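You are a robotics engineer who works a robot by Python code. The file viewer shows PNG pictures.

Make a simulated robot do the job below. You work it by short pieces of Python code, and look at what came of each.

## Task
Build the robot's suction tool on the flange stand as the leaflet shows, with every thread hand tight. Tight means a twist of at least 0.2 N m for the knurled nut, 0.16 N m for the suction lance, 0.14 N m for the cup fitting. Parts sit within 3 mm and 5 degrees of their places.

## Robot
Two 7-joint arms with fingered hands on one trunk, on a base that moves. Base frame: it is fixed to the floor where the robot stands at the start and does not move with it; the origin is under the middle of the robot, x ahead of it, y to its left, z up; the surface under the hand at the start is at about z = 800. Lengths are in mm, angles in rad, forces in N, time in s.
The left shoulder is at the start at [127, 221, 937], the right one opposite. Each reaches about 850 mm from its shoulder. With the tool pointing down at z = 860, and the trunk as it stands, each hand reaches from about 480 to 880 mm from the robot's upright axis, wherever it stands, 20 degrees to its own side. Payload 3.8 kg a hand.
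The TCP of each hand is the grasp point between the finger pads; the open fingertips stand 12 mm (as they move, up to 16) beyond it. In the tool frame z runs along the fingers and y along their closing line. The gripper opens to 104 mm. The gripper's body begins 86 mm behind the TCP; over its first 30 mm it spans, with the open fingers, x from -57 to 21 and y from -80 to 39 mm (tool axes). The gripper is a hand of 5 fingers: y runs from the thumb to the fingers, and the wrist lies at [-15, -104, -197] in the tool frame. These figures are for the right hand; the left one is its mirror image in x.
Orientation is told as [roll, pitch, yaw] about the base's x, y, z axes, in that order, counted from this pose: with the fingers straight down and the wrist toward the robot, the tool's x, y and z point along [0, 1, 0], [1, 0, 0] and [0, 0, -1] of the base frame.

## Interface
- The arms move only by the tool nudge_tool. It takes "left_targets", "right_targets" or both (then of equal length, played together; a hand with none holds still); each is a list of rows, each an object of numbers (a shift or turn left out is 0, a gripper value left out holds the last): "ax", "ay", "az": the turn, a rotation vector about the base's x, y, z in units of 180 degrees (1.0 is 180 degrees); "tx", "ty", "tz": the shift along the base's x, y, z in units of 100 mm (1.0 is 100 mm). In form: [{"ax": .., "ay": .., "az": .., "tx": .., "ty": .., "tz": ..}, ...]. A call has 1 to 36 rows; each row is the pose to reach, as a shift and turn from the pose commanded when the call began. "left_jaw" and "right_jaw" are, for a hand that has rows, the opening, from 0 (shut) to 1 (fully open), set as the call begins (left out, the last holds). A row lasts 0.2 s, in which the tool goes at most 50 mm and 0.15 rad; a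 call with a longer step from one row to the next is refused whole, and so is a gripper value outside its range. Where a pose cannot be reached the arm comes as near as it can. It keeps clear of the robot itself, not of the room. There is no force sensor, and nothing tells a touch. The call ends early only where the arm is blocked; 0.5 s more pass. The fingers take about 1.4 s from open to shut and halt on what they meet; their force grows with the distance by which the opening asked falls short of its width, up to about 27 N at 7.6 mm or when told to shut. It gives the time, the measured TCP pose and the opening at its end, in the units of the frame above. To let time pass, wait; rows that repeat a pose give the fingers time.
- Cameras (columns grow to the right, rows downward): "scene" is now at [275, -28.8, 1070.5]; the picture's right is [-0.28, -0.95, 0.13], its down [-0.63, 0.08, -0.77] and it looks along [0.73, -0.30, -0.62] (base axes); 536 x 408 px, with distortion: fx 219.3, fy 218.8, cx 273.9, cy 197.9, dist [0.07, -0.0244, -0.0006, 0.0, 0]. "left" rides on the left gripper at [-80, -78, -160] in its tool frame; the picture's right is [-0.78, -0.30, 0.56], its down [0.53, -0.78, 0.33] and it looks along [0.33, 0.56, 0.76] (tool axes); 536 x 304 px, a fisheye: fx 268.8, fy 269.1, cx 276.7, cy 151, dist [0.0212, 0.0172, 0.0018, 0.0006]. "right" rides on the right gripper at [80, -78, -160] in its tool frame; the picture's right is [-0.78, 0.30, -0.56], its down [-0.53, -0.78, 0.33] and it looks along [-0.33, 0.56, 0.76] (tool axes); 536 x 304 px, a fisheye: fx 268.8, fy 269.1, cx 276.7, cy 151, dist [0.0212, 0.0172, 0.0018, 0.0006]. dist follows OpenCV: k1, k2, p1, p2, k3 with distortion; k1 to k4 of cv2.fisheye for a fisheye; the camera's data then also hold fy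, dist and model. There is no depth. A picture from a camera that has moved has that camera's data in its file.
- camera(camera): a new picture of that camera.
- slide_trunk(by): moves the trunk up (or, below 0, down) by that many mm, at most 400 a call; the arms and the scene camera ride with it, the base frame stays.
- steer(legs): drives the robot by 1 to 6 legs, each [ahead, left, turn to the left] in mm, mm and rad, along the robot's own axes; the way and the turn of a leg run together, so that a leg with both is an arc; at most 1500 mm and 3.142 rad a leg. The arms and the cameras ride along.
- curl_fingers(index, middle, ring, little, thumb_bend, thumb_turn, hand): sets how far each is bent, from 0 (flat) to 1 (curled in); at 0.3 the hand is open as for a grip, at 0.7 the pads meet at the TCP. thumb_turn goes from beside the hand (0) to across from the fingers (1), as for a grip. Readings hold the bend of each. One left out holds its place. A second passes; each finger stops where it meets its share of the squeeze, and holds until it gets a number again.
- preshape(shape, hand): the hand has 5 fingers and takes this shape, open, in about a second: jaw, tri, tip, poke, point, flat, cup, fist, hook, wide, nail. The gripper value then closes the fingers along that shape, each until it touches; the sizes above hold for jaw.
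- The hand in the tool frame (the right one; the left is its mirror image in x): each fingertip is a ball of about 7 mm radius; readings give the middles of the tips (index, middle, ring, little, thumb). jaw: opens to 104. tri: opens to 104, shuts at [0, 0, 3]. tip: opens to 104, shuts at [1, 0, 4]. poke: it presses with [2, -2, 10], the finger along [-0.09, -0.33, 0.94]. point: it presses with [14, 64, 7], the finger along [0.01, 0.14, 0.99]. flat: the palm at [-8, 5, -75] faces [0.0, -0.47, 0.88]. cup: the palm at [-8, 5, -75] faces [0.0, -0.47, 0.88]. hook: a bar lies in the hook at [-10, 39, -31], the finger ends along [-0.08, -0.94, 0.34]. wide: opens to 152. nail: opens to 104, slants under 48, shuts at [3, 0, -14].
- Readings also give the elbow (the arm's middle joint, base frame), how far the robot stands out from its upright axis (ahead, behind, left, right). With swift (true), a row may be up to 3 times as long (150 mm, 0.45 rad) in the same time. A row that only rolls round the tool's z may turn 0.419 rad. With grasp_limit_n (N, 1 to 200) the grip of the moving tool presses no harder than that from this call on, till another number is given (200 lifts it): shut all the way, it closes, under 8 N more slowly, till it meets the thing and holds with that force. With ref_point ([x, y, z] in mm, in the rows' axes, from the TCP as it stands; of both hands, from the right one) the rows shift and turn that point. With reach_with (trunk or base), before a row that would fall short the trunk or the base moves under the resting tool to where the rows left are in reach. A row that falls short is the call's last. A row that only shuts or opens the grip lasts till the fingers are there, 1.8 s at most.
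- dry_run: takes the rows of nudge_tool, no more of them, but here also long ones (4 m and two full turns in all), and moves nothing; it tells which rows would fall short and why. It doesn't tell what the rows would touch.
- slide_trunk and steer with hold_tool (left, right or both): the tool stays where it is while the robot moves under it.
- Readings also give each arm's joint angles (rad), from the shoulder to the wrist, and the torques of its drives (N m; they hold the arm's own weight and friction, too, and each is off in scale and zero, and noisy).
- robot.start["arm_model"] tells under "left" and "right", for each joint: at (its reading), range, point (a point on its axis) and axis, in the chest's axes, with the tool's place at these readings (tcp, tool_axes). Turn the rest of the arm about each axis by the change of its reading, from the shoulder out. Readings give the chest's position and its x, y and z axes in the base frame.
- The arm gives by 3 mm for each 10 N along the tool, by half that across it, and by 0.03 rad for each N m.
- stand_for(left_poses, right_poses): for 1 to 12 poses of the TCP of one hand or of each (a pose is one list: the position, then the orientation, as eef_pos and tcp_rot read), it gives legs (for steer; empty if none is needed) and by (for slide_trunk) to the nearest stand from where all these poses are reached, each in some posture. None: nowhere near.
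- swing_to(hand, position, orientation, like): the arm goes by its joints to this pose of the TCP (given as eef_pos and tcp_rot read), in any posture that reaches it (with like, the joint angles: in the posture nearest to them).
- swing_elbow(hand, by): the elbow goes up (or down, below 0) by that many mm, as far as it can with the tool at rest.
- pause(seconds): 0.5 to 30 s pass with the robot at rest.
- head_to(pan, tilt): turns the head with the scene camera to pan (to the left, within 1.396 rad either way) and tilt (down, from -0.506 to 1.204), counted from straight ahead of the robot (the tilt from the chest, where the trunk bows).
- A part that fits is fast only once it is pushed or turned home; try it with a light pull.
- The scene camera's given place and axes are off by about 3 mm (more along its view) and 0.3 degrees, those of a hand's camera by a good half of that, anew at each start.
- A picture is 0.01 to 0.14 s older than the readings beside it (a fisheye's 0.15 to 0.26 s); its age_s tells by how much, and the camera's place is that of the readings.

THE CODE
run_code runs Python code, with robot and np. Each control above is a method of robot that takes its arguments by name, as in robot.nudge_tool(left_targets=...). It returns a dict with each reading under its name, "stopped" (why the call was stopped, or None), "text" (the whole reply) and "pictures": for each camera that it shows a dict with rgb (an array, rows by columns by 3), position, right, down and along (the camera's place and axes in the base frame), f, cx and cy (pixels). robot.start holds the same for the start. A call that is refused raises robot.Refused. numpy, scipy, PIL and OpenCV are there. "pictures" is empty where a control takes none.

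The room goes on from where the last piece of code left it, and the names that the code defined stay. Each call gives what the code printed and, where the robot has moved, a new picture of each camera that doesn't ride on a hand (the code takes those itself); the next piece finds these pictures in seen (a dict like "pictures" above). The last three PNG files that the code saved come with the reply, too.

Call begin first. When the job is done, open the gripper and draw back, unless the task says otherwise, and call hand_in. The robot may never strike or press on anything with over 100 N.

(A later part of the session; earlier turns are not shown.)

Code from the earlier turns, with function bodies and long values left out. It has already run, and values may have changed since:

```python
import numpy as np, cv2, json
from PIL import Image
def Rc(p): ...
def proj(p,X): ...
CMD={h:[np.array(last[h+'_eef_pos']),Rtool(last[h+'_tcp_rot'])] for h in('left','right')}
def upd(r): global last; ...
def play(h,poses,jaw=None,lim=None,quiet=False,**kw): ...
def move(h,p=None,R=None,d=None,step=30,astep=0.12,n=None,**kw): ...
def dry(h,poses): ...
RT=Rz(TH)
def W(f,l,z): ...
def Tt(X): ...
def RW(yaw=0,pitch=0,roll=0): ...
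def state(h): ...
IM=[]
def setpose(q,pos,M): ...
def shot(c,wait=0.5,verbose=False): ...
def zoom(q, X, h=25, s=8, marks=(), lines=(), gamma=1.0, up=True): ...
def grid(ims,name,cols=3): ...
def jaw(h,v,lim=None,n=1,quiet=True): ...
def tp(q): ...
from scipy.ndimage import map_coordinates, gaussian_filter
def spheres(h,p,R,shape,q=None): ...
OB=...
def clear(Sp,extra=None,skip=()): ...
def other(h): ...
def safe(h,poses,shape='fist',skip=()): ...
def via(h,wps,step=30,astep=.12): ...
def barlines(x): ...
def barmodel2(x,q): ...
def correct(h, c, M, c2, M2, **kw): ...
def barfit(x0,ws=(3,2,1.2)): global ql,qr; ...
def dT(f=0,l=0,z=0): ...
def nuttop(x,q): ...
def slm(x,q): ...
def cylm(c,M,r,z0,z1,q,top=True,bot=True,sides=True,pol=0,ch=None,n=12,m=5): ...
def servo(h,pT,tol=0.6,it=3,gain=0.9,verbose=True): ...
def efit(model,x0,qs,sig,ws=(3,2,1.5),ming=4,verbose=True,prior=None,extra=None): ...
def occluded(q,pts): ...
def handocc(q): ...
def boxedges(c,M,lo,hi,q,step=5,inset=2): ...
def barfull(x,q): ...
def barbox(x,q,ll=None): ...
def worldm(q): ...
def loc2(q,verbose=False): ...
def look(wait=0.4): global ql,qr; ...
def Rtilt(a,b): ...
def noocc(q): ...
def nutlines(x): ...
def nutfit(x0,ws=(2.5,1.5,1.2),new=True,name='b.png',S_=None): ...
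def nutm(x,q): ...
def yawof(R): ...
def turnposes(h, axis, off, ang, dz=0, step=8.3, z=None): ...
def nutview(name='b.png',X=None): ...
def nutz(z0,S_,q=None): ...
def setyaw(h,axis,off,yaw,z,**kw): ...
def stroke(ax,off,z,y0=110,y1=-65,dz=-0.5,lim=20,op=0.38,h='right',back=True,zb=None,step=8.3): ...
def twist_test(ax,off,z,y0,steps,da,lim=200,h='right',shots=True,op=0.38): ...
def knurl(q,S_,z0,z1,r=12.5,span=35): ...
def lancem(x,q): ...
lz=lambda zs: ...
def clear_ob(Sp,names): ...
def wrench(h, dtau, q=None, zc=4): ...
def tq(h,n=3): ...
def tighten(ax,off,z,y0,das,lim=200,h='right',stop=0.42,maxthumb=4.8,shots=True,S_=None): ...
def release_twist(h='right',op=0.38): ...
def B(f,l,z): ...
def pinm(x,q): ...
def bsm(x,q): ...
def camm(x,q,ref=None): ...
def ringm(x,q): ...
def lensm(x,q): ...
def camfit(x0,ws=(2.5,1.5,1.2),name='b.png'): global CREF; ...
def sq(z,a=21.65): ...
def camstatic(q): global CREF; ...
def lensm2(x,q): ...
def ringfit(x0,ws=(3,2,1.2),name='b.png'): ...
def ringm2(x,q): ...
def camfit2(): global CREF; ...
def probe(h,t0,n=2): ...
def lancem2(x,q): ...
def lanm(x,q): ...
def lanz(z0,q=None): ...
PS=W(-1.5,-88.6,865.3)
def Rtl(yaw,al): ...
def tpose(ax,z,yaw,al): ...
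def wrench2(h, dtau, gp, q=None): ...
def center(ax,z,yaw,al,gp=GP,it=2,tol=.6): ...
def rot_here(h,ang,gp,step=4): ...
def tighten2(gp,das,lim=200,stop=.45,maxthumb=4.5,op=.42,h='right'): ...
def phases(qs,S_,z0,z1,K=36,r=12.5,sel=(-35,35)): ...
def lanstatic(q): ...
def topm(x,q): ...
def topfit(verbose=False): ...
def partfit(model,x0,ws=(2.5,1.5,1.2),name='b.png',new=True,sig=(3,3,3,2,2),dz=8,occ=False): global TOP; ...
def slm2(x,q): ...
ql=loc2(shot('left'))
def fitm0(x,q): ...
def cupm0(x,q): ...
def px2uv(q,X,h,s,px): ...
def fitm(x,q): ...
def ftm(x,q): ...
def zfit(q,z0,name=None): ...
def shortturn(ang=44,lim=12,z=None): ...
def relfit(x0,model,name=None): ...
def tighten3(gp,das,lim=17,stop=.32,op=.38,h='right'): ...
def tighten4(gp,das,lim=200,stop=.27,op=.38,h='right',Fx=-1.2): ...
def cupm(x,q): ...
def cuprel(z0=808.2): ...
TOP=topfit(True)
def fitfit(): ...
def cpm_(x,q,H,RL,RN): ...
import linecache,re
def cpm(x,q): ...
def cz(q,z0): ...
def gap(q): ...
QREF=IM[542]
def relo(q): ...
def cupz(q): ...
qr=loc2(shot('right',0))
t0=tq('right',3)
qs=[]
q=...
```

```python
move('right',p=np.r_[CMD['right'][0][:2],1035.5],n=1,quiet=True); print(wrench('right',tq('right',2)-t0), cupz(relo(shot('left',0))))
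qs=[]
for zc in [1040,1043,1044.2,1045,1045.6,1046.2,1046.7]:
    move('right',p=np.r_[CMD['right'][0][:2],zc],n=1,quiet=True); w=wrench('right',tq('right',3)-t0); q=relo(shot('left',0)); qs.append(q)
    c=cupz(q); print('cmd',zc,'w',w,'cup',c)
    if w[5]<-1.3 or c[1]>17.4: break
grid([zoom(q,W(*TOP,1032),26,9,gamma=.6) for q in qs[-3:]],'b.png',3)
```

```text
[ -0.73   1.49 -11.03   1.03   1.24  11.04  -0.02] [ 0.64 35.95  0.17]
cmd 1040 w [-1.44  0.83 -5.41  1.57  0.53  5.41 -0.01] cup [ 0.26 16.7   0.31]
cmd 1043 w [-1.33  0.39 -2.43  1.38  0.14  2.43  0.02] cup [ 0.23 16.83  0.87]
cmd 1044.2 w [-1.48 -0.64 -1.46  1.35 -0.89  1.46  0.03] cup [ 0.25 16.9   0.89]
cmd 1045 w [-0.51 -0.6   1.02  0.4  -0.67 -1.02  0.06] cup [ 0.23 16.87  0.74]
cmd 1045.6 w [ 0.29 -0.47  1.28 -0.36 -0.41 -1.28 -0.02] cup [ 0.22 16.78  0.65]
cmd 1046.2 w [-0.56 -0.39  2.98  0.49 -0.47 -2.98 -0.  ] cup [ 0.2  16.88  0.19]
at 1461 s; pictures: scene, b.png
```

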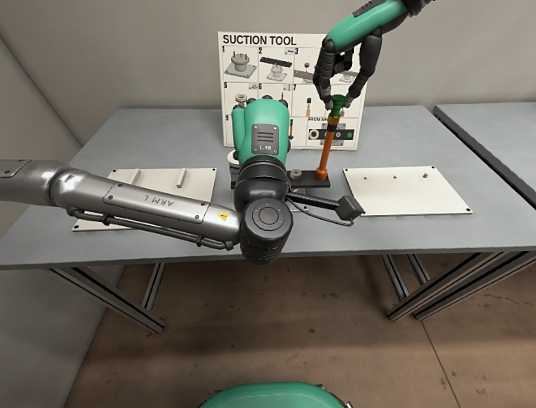

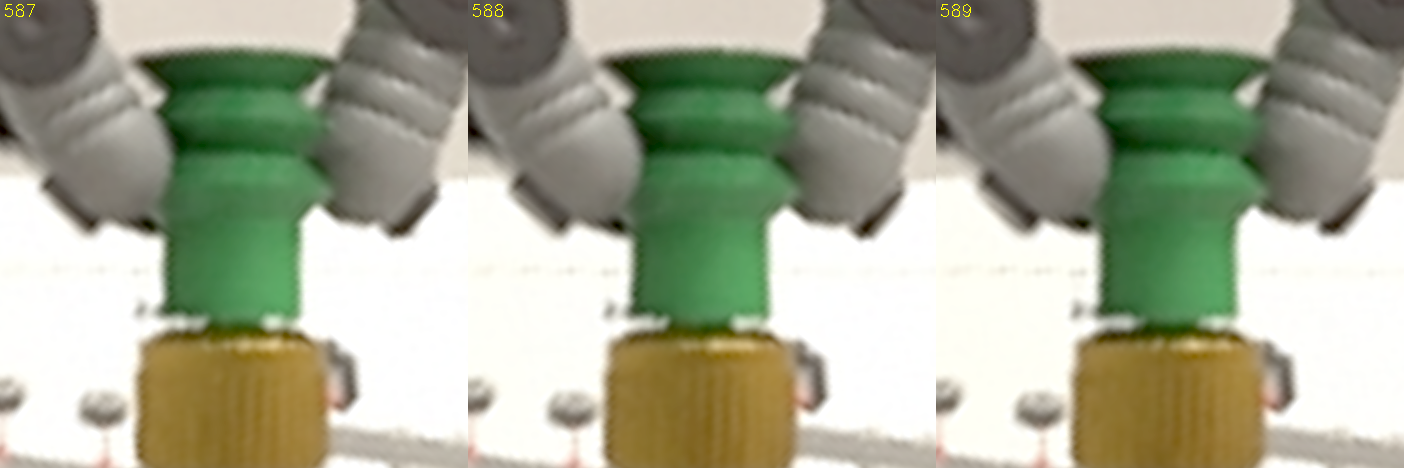

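```python
move('right',p=np.r_[CMD['right'][0][:2],1042],n=1,quiet=True); print(wrench('right',tq('right',2)-t0), cupz(relo(shot('left',0))))
move('right',p=np.r_[CMD['right'][0][:2],1043.2],n=1,quiet=True); print(wrench('right',tq('right',2)-t0))
jaw('right',0.5,n=3); q1=relo(shot('left')); print(cupz(q1))
move('right',p=np.r_[CMD['right'][0][:2],1095],step=10)
q2=relo(shot('left')); print(cupz(q2))
grid([zoom(q,W(*TOP,1028),36,9,gamma=.6) for q in (q1,q2)],'b.png',2)
ks=sorted([k for k in linecache.cache if re.fullmatch(r'code\d+',k)],key=lambda s:int(s[4:]))
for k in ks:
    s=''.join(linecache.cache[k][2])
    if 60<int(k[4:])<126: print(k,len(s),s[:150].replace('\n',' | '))
```

```text
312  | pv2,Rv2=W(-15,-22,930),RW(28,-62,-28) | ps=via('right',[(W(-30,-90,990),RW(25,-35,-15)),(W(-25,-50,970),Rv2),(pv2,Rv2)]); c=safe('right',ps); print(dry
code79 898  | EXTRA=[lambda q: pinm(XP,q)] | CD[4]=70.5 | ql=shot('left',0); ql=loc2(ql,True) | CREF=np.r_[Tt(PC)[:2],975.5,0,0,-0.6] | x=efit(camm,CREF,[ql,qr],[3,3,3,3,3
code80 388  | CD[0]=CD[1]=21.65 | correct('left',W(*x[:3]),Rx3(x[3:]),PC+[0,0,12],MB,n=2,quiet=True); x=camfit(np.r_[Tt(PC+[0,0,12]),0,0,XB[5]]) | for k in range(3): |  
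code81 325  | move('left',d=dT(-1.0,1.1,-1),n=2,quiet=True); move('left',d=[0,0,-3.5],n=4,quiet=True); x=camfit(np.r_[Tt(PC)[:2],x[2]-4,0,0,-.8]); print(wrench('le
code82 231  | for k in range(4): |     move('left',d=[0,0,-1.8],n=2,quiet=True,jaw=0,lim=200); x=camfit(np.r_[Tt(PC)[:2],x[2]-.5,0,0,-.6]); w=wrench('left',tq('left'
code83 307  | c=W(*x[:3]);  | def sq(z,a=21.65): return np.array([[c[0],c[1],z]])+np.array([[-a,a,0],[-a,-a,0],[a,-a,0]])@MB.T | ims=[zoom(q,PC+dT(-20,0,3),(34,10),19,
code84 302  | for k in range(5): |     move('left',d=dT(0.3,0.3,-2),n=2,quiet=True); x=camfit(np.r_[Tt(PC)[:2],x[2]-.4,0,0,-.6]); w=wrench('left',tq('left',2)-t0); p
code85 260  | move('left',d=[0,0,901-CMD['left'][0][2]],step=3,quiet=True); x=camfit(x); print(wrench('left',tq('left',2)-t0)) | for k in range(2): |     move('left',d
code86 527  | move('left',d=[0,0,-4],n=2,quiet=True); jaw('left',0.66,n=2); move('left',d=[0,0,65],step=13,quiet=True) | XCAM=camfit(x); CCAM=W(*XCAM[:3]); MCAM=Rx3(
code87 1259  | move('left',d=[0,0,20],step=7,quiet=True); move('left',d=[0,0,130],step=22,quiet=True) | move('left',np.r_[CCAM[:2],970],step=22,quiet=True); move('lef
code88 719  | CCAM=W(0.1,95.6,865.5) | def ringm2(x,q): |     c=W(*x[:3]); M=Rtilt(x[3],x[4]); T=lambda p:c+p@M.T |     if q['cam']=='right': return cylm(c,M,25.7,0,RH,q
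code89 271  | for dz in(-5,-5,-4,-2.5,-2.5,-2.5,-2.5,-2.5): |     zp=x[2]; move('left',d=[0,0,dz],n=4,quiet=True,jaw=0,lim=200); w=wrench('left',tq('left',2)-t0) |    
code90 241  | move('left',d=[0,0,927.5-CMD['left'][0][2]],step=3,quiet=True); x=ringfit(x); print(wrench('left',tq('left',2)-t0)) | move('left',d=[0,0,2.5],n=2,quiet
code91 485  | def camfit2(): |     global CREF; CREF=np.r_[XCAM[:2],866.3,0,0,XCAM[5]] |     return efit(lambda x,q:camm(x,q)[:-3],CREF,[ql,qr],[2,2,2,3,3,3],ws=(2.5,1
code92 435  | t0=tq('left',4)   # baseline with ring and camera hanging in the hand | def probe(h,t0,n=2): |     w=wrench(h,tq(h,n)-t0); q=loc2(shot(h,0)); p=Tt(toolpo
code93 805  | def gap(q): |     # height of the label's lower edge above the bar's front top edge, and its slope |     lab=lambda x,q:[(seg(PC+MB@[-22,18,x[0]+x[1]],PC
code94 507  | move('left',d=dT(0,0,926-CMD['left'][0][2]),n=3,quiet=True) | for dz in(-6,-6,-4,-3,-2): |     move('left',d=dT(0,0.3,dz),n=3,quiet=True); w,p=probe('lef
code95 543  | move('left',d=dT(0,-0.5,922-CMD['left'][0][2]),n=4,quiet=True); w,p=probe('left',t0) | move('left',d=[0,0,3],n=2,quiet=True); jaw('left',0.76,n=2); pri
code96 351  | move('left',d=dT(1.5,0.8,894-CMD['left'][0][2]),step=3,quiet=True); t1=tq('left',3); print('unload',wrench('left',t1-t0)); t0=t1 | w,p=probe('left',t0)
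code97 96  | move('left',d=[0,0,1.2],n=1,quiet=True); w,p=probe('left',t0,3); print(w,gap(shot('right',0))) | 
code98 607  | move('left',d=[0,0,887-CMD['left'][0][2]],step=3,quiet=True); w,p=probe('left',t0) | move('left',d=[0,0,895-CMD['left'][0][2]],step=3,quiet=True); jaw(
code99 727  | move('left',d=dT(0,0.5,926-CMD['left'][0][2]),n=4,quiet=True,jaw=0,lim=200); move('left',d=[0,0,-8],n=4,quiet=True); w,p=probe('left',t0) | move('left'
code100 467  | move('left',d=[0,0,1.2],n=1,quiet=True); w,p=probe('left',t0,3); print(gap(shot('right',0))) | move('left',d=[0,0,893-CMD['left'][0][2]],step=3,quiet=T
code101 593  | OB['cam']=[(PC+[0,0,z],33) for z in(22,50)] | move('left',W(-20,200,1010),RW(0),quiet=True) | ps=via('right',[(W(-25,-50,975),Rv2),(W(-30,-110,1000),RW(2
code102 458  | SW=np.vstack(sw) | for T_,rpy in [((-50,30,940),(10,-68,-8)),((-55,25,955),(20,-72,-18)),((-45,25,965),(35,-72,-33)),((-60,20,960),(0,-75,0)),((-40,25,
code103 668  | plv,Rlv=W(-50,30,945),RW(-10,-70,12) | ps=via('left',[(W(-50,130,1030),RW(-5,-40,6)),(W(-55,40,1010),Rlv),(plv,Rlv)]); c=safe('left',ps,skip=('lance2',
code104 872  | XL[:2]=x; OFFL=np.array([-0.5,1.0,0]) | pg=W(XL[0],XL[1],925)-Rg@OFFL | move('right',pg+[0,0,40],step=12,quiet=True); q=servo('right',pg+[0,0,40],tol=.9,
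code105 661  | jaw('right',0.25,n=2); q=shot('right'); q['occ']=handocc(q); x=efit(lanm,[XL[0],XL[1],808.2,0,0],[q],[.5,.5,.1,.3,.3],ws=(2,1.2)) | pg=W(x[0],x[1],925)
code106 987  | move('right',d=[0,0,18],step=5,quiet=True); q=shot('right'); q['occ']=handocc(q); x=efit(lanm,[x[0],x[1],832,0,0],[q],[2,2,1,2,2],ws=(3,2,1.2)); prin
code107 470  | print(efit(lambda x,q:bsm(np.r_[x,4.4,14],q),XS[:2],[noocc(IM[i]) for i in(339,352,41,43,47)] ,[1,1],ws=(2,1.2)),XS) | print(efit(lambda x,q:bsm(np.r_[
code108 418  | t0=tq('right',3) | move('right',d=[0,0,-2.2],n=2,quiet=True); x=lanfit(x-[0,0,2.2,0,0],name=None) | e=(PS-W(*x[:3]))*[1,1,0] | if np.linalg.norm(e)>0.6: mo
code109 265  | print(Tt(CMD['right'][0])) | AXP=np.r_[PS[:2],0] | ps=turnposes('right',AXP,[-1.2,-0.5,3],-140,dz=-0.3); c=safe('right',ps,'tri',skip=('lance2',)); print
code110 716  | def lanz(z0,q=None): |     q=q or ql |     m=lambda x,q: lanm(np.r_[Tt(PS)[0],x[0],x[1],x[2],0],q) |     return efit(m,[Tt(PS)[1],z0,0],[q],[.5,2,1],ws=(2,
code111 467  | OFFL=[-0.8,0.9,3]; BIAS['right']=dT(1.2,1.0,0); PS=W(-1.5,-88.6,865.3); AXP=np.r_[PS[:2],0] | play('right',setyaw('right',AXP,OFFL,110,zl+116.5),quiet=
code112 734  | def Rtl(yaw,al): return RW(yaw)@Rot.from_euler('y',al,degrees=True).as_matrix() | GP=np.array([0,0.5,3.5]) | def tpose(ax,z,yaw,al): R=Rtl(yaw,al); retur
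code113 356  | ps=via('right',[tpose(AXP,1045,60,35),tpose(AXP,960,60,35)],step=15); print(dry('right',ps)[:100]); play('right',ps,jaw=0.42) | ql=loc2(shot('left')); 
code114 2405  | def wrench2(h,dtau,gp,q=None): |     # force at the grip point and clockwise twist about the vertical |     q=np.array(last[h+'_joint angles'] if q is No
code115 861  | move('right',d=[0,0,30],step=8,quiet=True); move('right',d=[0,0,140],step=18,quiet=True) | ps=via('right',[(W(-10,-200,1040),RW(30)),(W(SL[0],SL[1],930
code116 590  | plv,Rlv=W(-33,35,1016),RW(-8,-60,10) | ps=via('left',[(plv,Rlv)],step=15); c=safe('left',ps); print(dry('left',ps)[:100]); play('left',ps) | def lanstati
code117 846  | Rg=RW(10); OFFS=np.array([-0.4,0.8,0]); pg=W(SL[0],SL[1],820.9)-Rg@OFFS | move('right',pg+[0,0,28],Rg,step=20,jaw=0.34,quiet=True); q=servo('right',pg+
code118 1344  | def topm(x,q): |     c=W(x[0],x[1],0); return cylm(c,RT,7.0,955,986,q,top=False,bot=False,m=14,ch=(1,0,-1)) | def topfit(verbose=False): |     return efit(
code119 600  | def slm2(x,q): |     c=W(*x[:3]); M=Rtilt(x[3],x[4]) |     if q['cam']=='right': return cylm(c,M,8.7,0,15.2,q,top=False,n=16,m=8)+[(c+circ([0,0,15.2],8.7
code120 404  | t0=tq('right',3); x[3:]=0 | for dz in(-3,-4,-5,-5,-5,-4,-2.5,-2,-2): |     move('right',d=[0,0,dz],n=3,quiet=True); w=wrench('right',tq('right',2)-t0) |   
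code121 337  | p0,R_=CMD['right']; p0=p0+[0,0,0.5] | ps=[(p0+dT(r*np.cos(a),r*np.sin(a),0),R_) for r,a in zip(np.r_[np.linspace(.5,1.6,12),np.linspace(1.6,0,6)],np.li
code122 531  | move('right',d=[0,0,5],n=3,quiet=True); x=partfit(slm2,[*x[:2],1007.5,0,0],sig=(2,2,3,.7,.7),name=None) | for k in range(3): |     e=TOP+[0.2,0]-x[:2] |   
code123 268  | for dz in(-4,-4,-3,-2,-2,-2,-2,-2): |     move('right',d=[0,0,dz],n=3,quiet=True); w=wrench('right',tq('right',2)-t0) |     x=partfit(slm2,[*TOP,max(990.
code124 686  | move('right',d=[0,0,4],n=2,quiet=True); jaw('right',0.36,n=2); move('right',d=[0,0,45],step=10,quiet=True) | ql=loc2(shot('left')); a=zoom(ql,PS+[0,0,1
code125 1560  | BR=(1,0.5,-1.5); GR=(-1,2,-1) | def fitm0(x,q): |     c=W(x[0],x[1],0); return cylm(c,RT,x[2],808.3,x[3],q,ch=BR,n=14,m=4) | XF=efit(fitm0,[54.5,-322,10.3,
at 1468 s; pictures: scene, b.png
```

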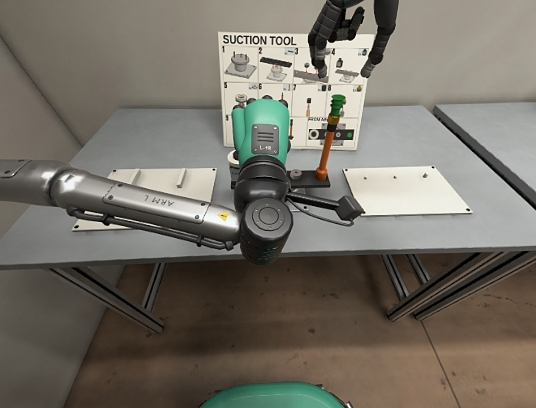

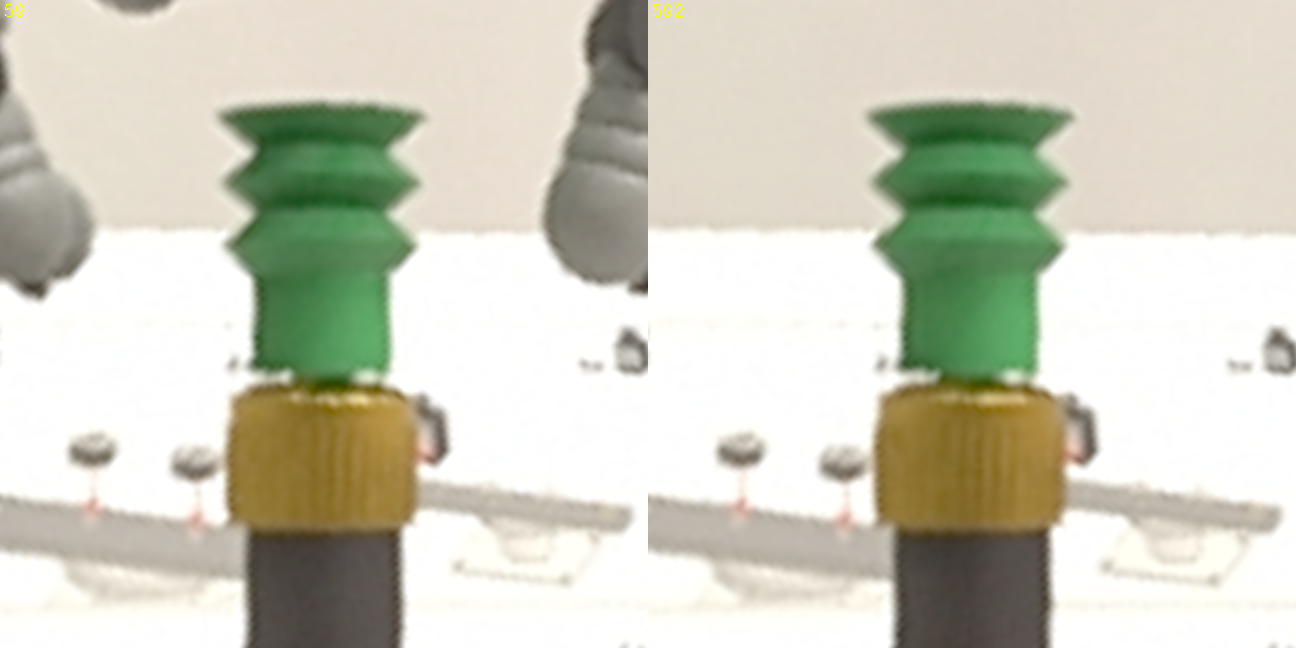

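```python
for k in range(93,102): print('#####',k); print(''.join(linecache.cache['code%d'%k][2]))
print(cupz(q1),cupz(q2))
```

```text
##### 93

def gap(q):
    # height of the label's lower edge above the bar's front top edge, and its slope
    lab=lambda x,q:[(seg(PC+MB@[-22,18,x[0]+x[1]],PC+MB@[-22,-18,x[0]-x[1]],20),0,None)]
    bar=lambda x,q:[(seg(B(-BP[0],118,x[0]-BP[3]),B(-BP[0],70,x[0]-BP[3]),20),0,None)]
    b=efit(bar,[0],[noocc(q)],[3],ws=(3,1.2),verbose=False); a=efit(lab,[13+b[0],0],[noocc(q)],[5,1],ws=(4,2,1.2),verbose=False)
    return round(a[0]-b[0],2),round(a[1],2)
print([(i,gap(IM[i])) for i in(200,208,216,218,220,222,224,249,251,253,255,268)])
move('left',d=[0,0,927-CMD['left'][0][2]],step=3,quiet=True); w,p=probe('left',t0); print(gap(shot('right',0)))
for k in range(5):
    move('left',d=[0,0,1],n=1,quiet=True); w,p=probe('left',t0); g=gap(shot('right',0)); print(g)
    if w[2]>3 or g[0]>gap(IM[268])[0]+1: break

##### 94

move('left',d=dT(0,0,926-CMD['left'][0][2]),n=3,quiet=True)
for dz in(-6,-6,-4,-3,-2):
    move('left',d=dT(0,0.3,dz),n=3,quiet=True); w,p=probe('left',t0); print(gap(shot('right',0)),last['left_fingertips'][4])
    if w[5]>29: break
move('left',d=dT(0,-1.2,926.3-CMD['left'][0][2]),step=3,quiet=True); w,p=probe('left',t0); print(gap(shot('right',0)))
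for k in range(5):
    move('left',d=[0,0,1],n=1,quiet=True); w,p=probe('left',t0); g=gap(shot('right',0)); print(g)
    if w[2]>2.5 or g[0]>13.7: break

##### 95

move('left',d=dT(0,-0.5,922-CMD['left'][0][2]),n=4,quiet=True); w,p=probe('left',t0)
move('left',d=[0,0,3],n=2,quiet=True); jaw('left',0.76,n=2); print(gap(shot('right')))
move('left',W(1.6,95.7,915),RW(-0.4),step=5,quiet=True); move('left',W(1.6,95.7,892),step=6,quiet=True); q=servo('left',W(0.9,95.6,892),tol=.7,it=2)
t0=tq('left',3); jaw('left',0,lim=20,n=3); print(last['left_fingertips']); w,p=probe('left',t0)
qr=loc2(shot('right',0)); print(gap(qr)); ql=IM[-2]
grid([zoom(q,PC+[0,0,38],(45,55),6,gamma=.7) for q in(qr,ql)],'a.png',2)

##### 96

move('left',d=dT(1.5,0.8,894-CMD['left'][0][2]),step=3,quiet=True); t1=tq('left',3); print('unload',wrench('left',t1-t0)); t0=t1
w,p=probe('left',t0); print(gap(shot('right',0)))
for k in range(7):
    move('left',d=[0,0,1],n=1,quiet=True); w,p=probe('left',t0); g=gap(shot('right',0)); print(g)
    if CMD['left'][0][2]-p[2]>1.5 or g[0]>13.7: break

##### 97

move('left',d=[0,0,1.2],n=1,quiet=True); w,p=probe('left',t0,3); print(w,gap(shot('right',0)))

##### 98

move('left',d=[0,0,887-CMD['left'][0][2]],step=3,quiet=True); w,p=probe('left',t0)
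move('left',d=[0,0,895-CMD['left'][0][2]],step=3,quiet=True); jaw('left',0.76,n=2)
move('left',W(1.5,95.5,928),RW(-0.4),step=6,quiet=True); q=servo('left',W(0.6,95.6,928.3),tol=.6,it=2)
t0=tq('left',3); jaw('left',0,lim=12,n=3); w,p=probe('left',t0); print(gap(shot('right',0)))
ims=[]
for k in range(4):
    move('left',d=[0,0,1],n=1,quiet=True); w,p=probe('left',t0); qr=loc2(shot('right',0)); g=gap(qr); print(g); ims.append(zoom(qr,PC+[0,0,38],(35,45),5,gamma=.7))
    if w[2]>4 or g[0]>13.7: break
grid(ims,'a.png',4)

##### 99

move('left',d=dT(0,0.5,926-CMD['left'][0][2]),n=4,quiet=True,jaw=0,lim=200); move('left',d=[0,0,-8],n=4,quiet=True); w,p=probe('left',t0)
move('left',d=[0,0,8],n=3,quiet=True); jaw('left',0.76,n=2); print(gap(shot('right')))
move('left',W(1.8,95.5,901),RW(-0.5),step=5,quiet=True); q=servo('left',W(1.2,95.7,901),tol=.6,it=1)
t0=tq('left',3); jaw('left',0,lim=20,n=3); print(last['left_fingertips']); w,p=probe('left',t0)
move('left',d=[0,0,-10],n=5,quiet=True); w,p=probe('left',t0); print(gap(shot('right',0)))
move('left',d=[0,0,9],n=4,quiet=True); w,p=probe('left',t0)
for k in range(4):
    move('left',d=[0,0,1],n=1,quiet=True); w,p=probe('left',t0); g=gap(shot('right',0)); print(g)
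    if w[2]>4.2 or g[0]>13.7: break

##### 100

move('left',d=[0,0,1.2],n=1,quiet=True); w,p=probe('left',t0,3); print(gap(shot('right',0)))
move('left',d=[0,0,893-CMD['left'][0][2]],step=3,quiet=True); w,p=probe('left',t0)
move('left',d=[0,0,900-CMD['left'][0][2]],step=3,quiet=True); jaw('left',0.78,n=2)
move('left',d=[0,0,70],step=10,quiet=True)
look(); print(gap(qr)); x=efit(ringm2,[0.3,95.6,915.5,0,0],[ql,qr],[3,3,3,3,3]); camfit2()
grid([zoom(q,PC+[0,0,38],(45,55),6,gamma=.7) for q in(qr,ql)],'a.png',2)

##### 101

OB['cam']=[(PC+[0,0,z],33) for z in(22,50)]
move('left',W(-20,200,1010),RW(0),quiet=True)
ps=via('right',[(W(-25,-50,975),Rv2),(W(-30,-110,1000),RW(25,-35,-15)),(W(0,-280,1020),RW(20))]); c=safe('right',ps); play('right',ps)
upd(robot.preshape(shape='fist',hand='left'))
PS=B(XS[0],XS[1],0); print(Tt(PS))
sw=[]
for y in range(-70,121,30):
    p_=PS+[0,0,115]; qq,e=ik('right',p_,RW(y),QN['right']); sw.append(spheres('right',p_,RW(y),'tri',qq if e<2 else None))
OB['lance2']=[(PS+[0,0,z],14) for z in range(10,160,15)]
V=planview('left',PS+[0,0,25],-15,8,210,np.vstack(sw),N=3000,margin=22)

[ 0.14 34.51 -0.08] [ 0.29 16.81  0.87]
at 1468 s; pictures: none, as the robot has not moved
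```

```python
OB['lance2']+=[(W(-1.5,-88.6,1035),13),(W(-1.5,-88.6,1045),13)]
psr=via('right',[(W(-5,-170,1110),RW(70)),(W(-10,-290,1060),RW(40))],step=20); print(dry('right',psr)[:60]); safe('right',psr,'tri')
psl=via('left',[(W(-50,130,1060),RW(-5,-40,6)),(W(-20,260,1050),RW(0))],step=20); print(dry('left',psl)[:60]); safe('left',psl)
```

```text
every row is in reach
right fingertips at the last pose, as 
clear [29, 30, 37, 46, 59, 66, 77, 90, 101, 115, 130, 146] ikerr 0 q [ 2.11  1.22 -1.49  1.52  1.9  -1.35 -0.36]
every row is in reach
left fingertips at the last pose, as n
clear [78, 84, 93, 102, 113, 125, 128, 133, 140, 148, 157, 167, 178] ikerr 0 q [ 1.94  1.03 -1.28  1.93  1.3  -1.53  0.86]
at 1468 s; pictures: scene
```

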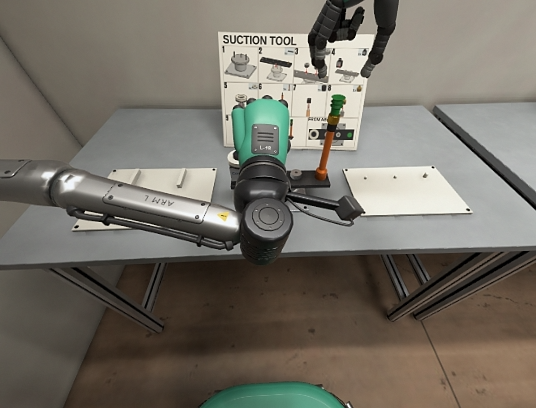

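```python
play('right',psr); play('left',psl)
upd(robot.preshape(shape='jaw',hand='left')); upd(robot.preshape(shape='jaw',hand='right'))
jaw('left',1.0,n=2); jaw('right',1.0,lim=200,n=2)
print(state('left'),state('right'))
qs_=shot('scene'); ql=shot('left'); qr=shot('right')
im=cv2.resize(qs_['rgb'][20:220,170:420],None,fx=5,fy=5,interpolation=cv2.INTER_CUBIC); Image.fromarray(im).save('a.png')
grid([cv2.resize(q['rgb'],None,fx=2,fy=2,interpolation=cv2.INTER_CUBIC) for q in (ql,qr)],'b.png',1)
```

```text
right T[  -9.92 -294.42 1058.9 ] rpy [ 0.2 -0.3 40. ] err [ 0.08 -4.42 -1.1 ] rot [ 0.4  -0.12  0.02] w 51.7 t 1470.5
left T[ -20.37  261.01 1051.  ] rpy [-0.2  0.1 -0.1] err [-0.37  1.01  1.  ] rot [-0.17  0.11 -0.15] w 95.9 t 1473.5
left T[ -21.76  260.98 1048.9 ] rpy [-0.1 -0.1 -0.1] err [-1.76  0.98 -1.1 ] rot [-0.06 -0.11 -0.09] w 102.8 t 1476.7 right T[ -10.83 -292.74 1059.2 ] rpy [ 0.1 -0.3 40.1] err [-0.83 -2.74 -0.8 ] rot [ 0.27 -0.15  0.08] w 102.7 t 1476.7
at 1478 s; pictures: scene, a.png, b.png
```

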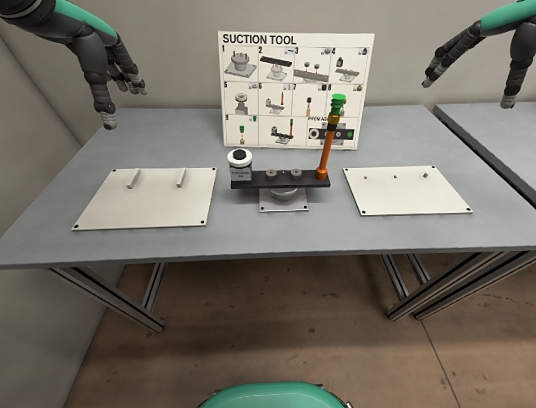

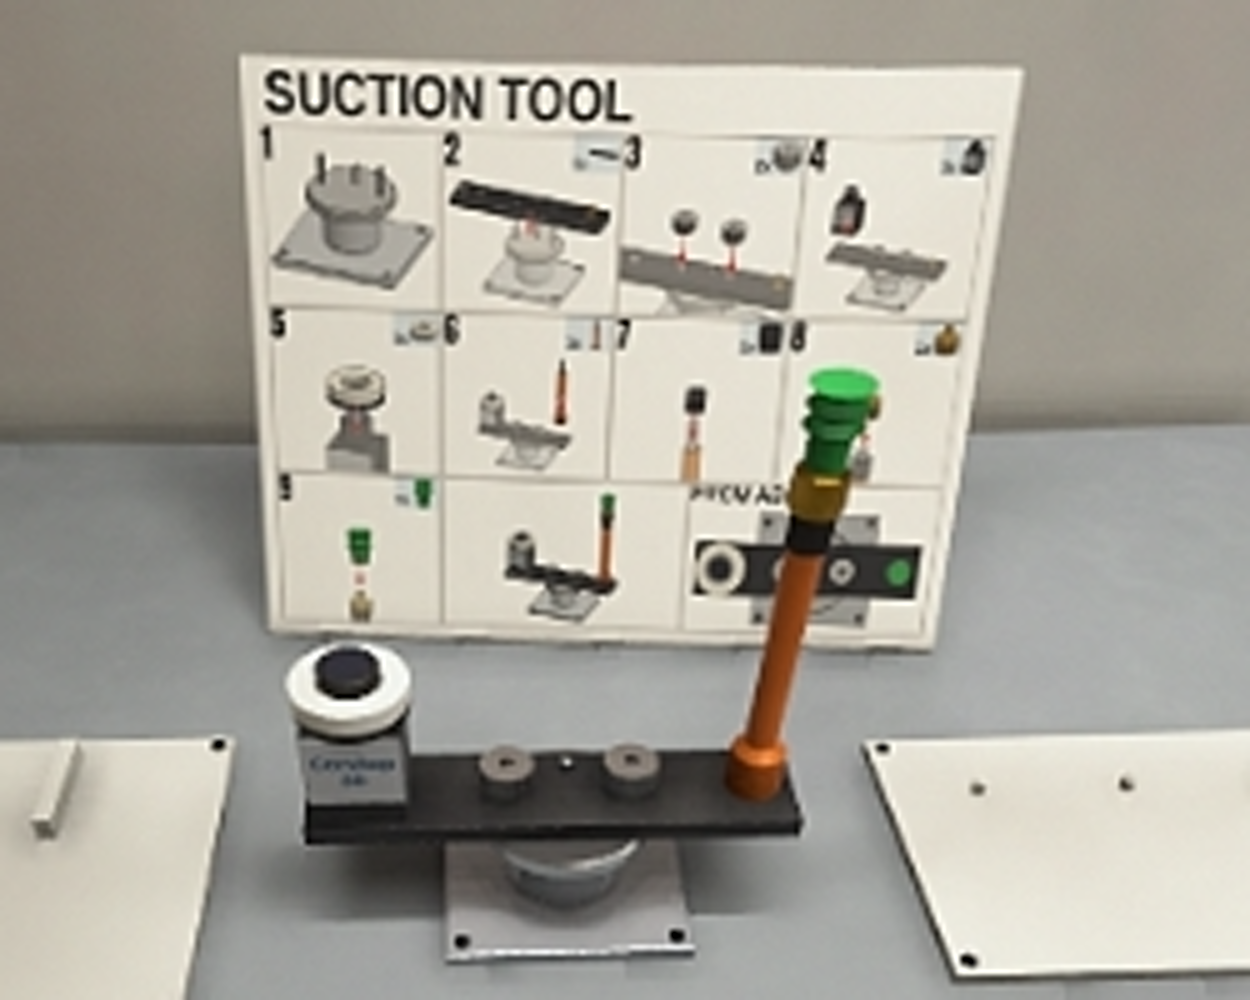

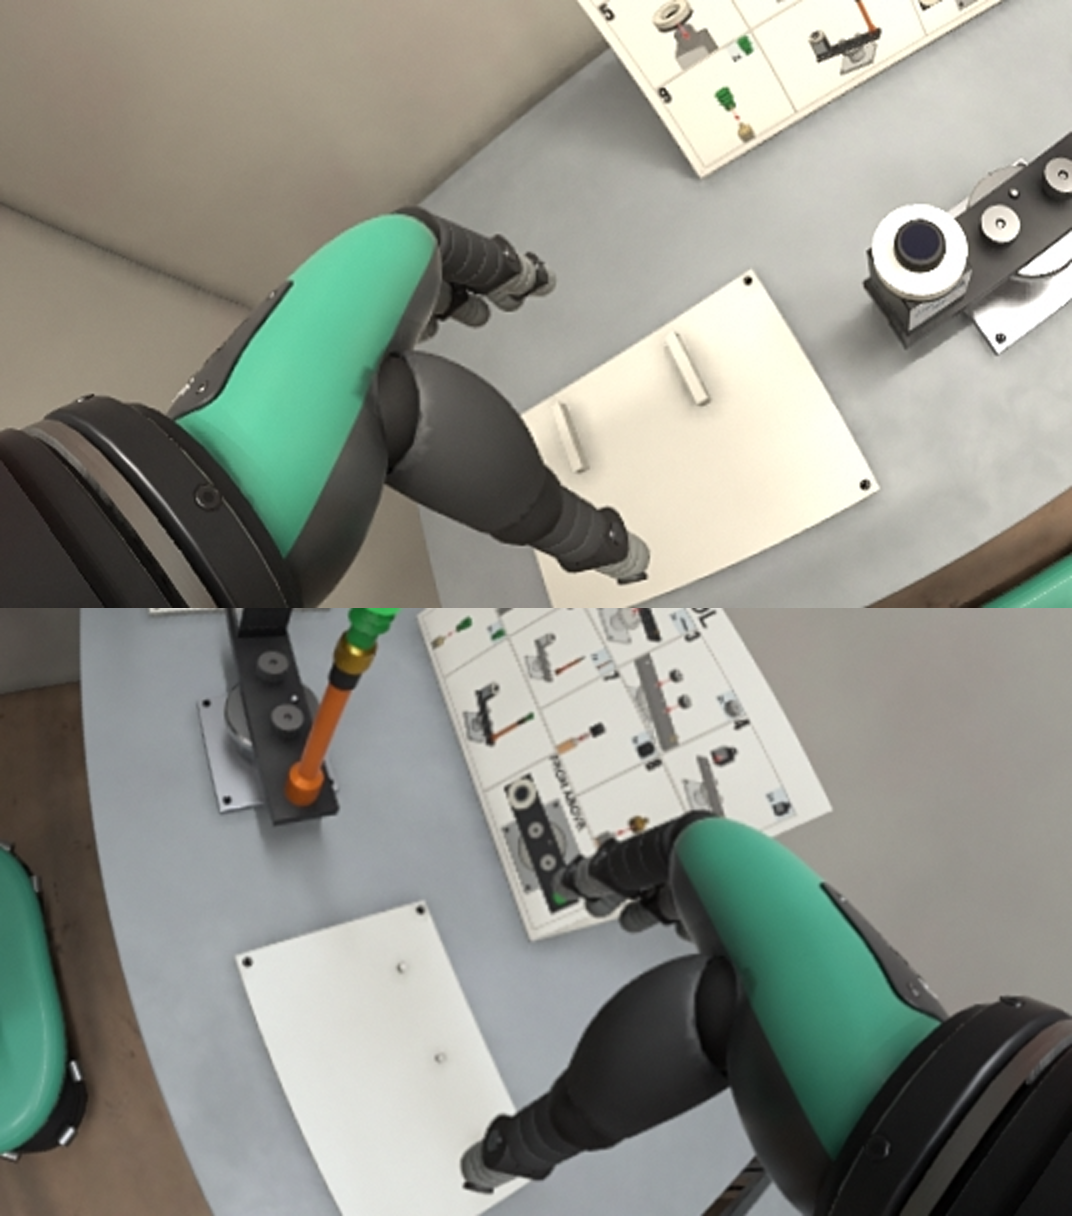

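```python
ids=[447,465,502,523,542,556]
phases([IM[i] for i in ids],Tt(PS)[:2],868,882,K=36,r=12.5,sel=(-35,35))
phases([IM[i] for i in [523,532,542,556]],Tt(PS)[:2],1008,1017,K=36,r=10.5,sel=(-25,40))
grid([zoom(loc2(IM[i]),PS+[0,0,12],20,10,gamma=.7) for i in ids],'b.png',3)
```

```text
[(4.4, 350), (4.3, 343), (4.4, 362), (4.5, 347), (4.3, 369), (4.6, 358)] [36, 36, 36, 36, 36, 36]
[(3.7, 87), (2.0, 116), (3.3, 102), (3.0, 112)] [36, 36, 36, 35]
at 1478 s; pictures: b.png
```

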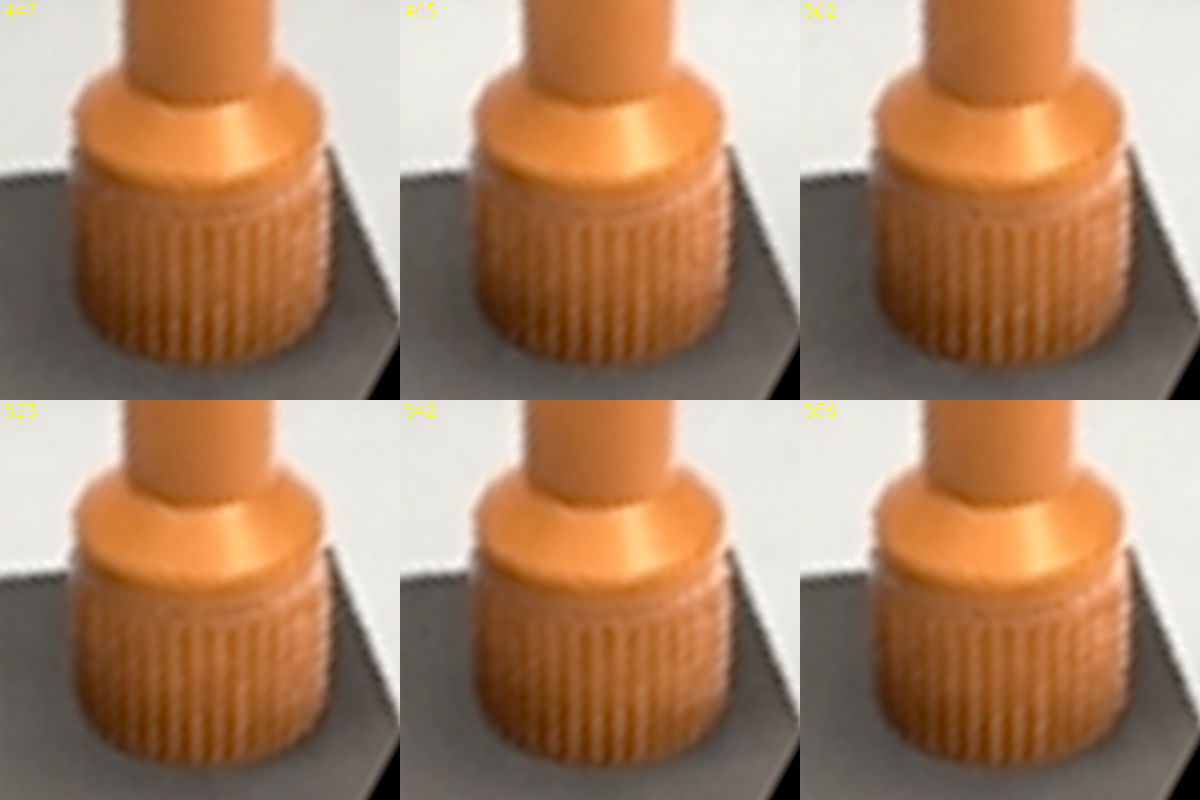

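Request:
hand_in()

```text
Handed in.
```

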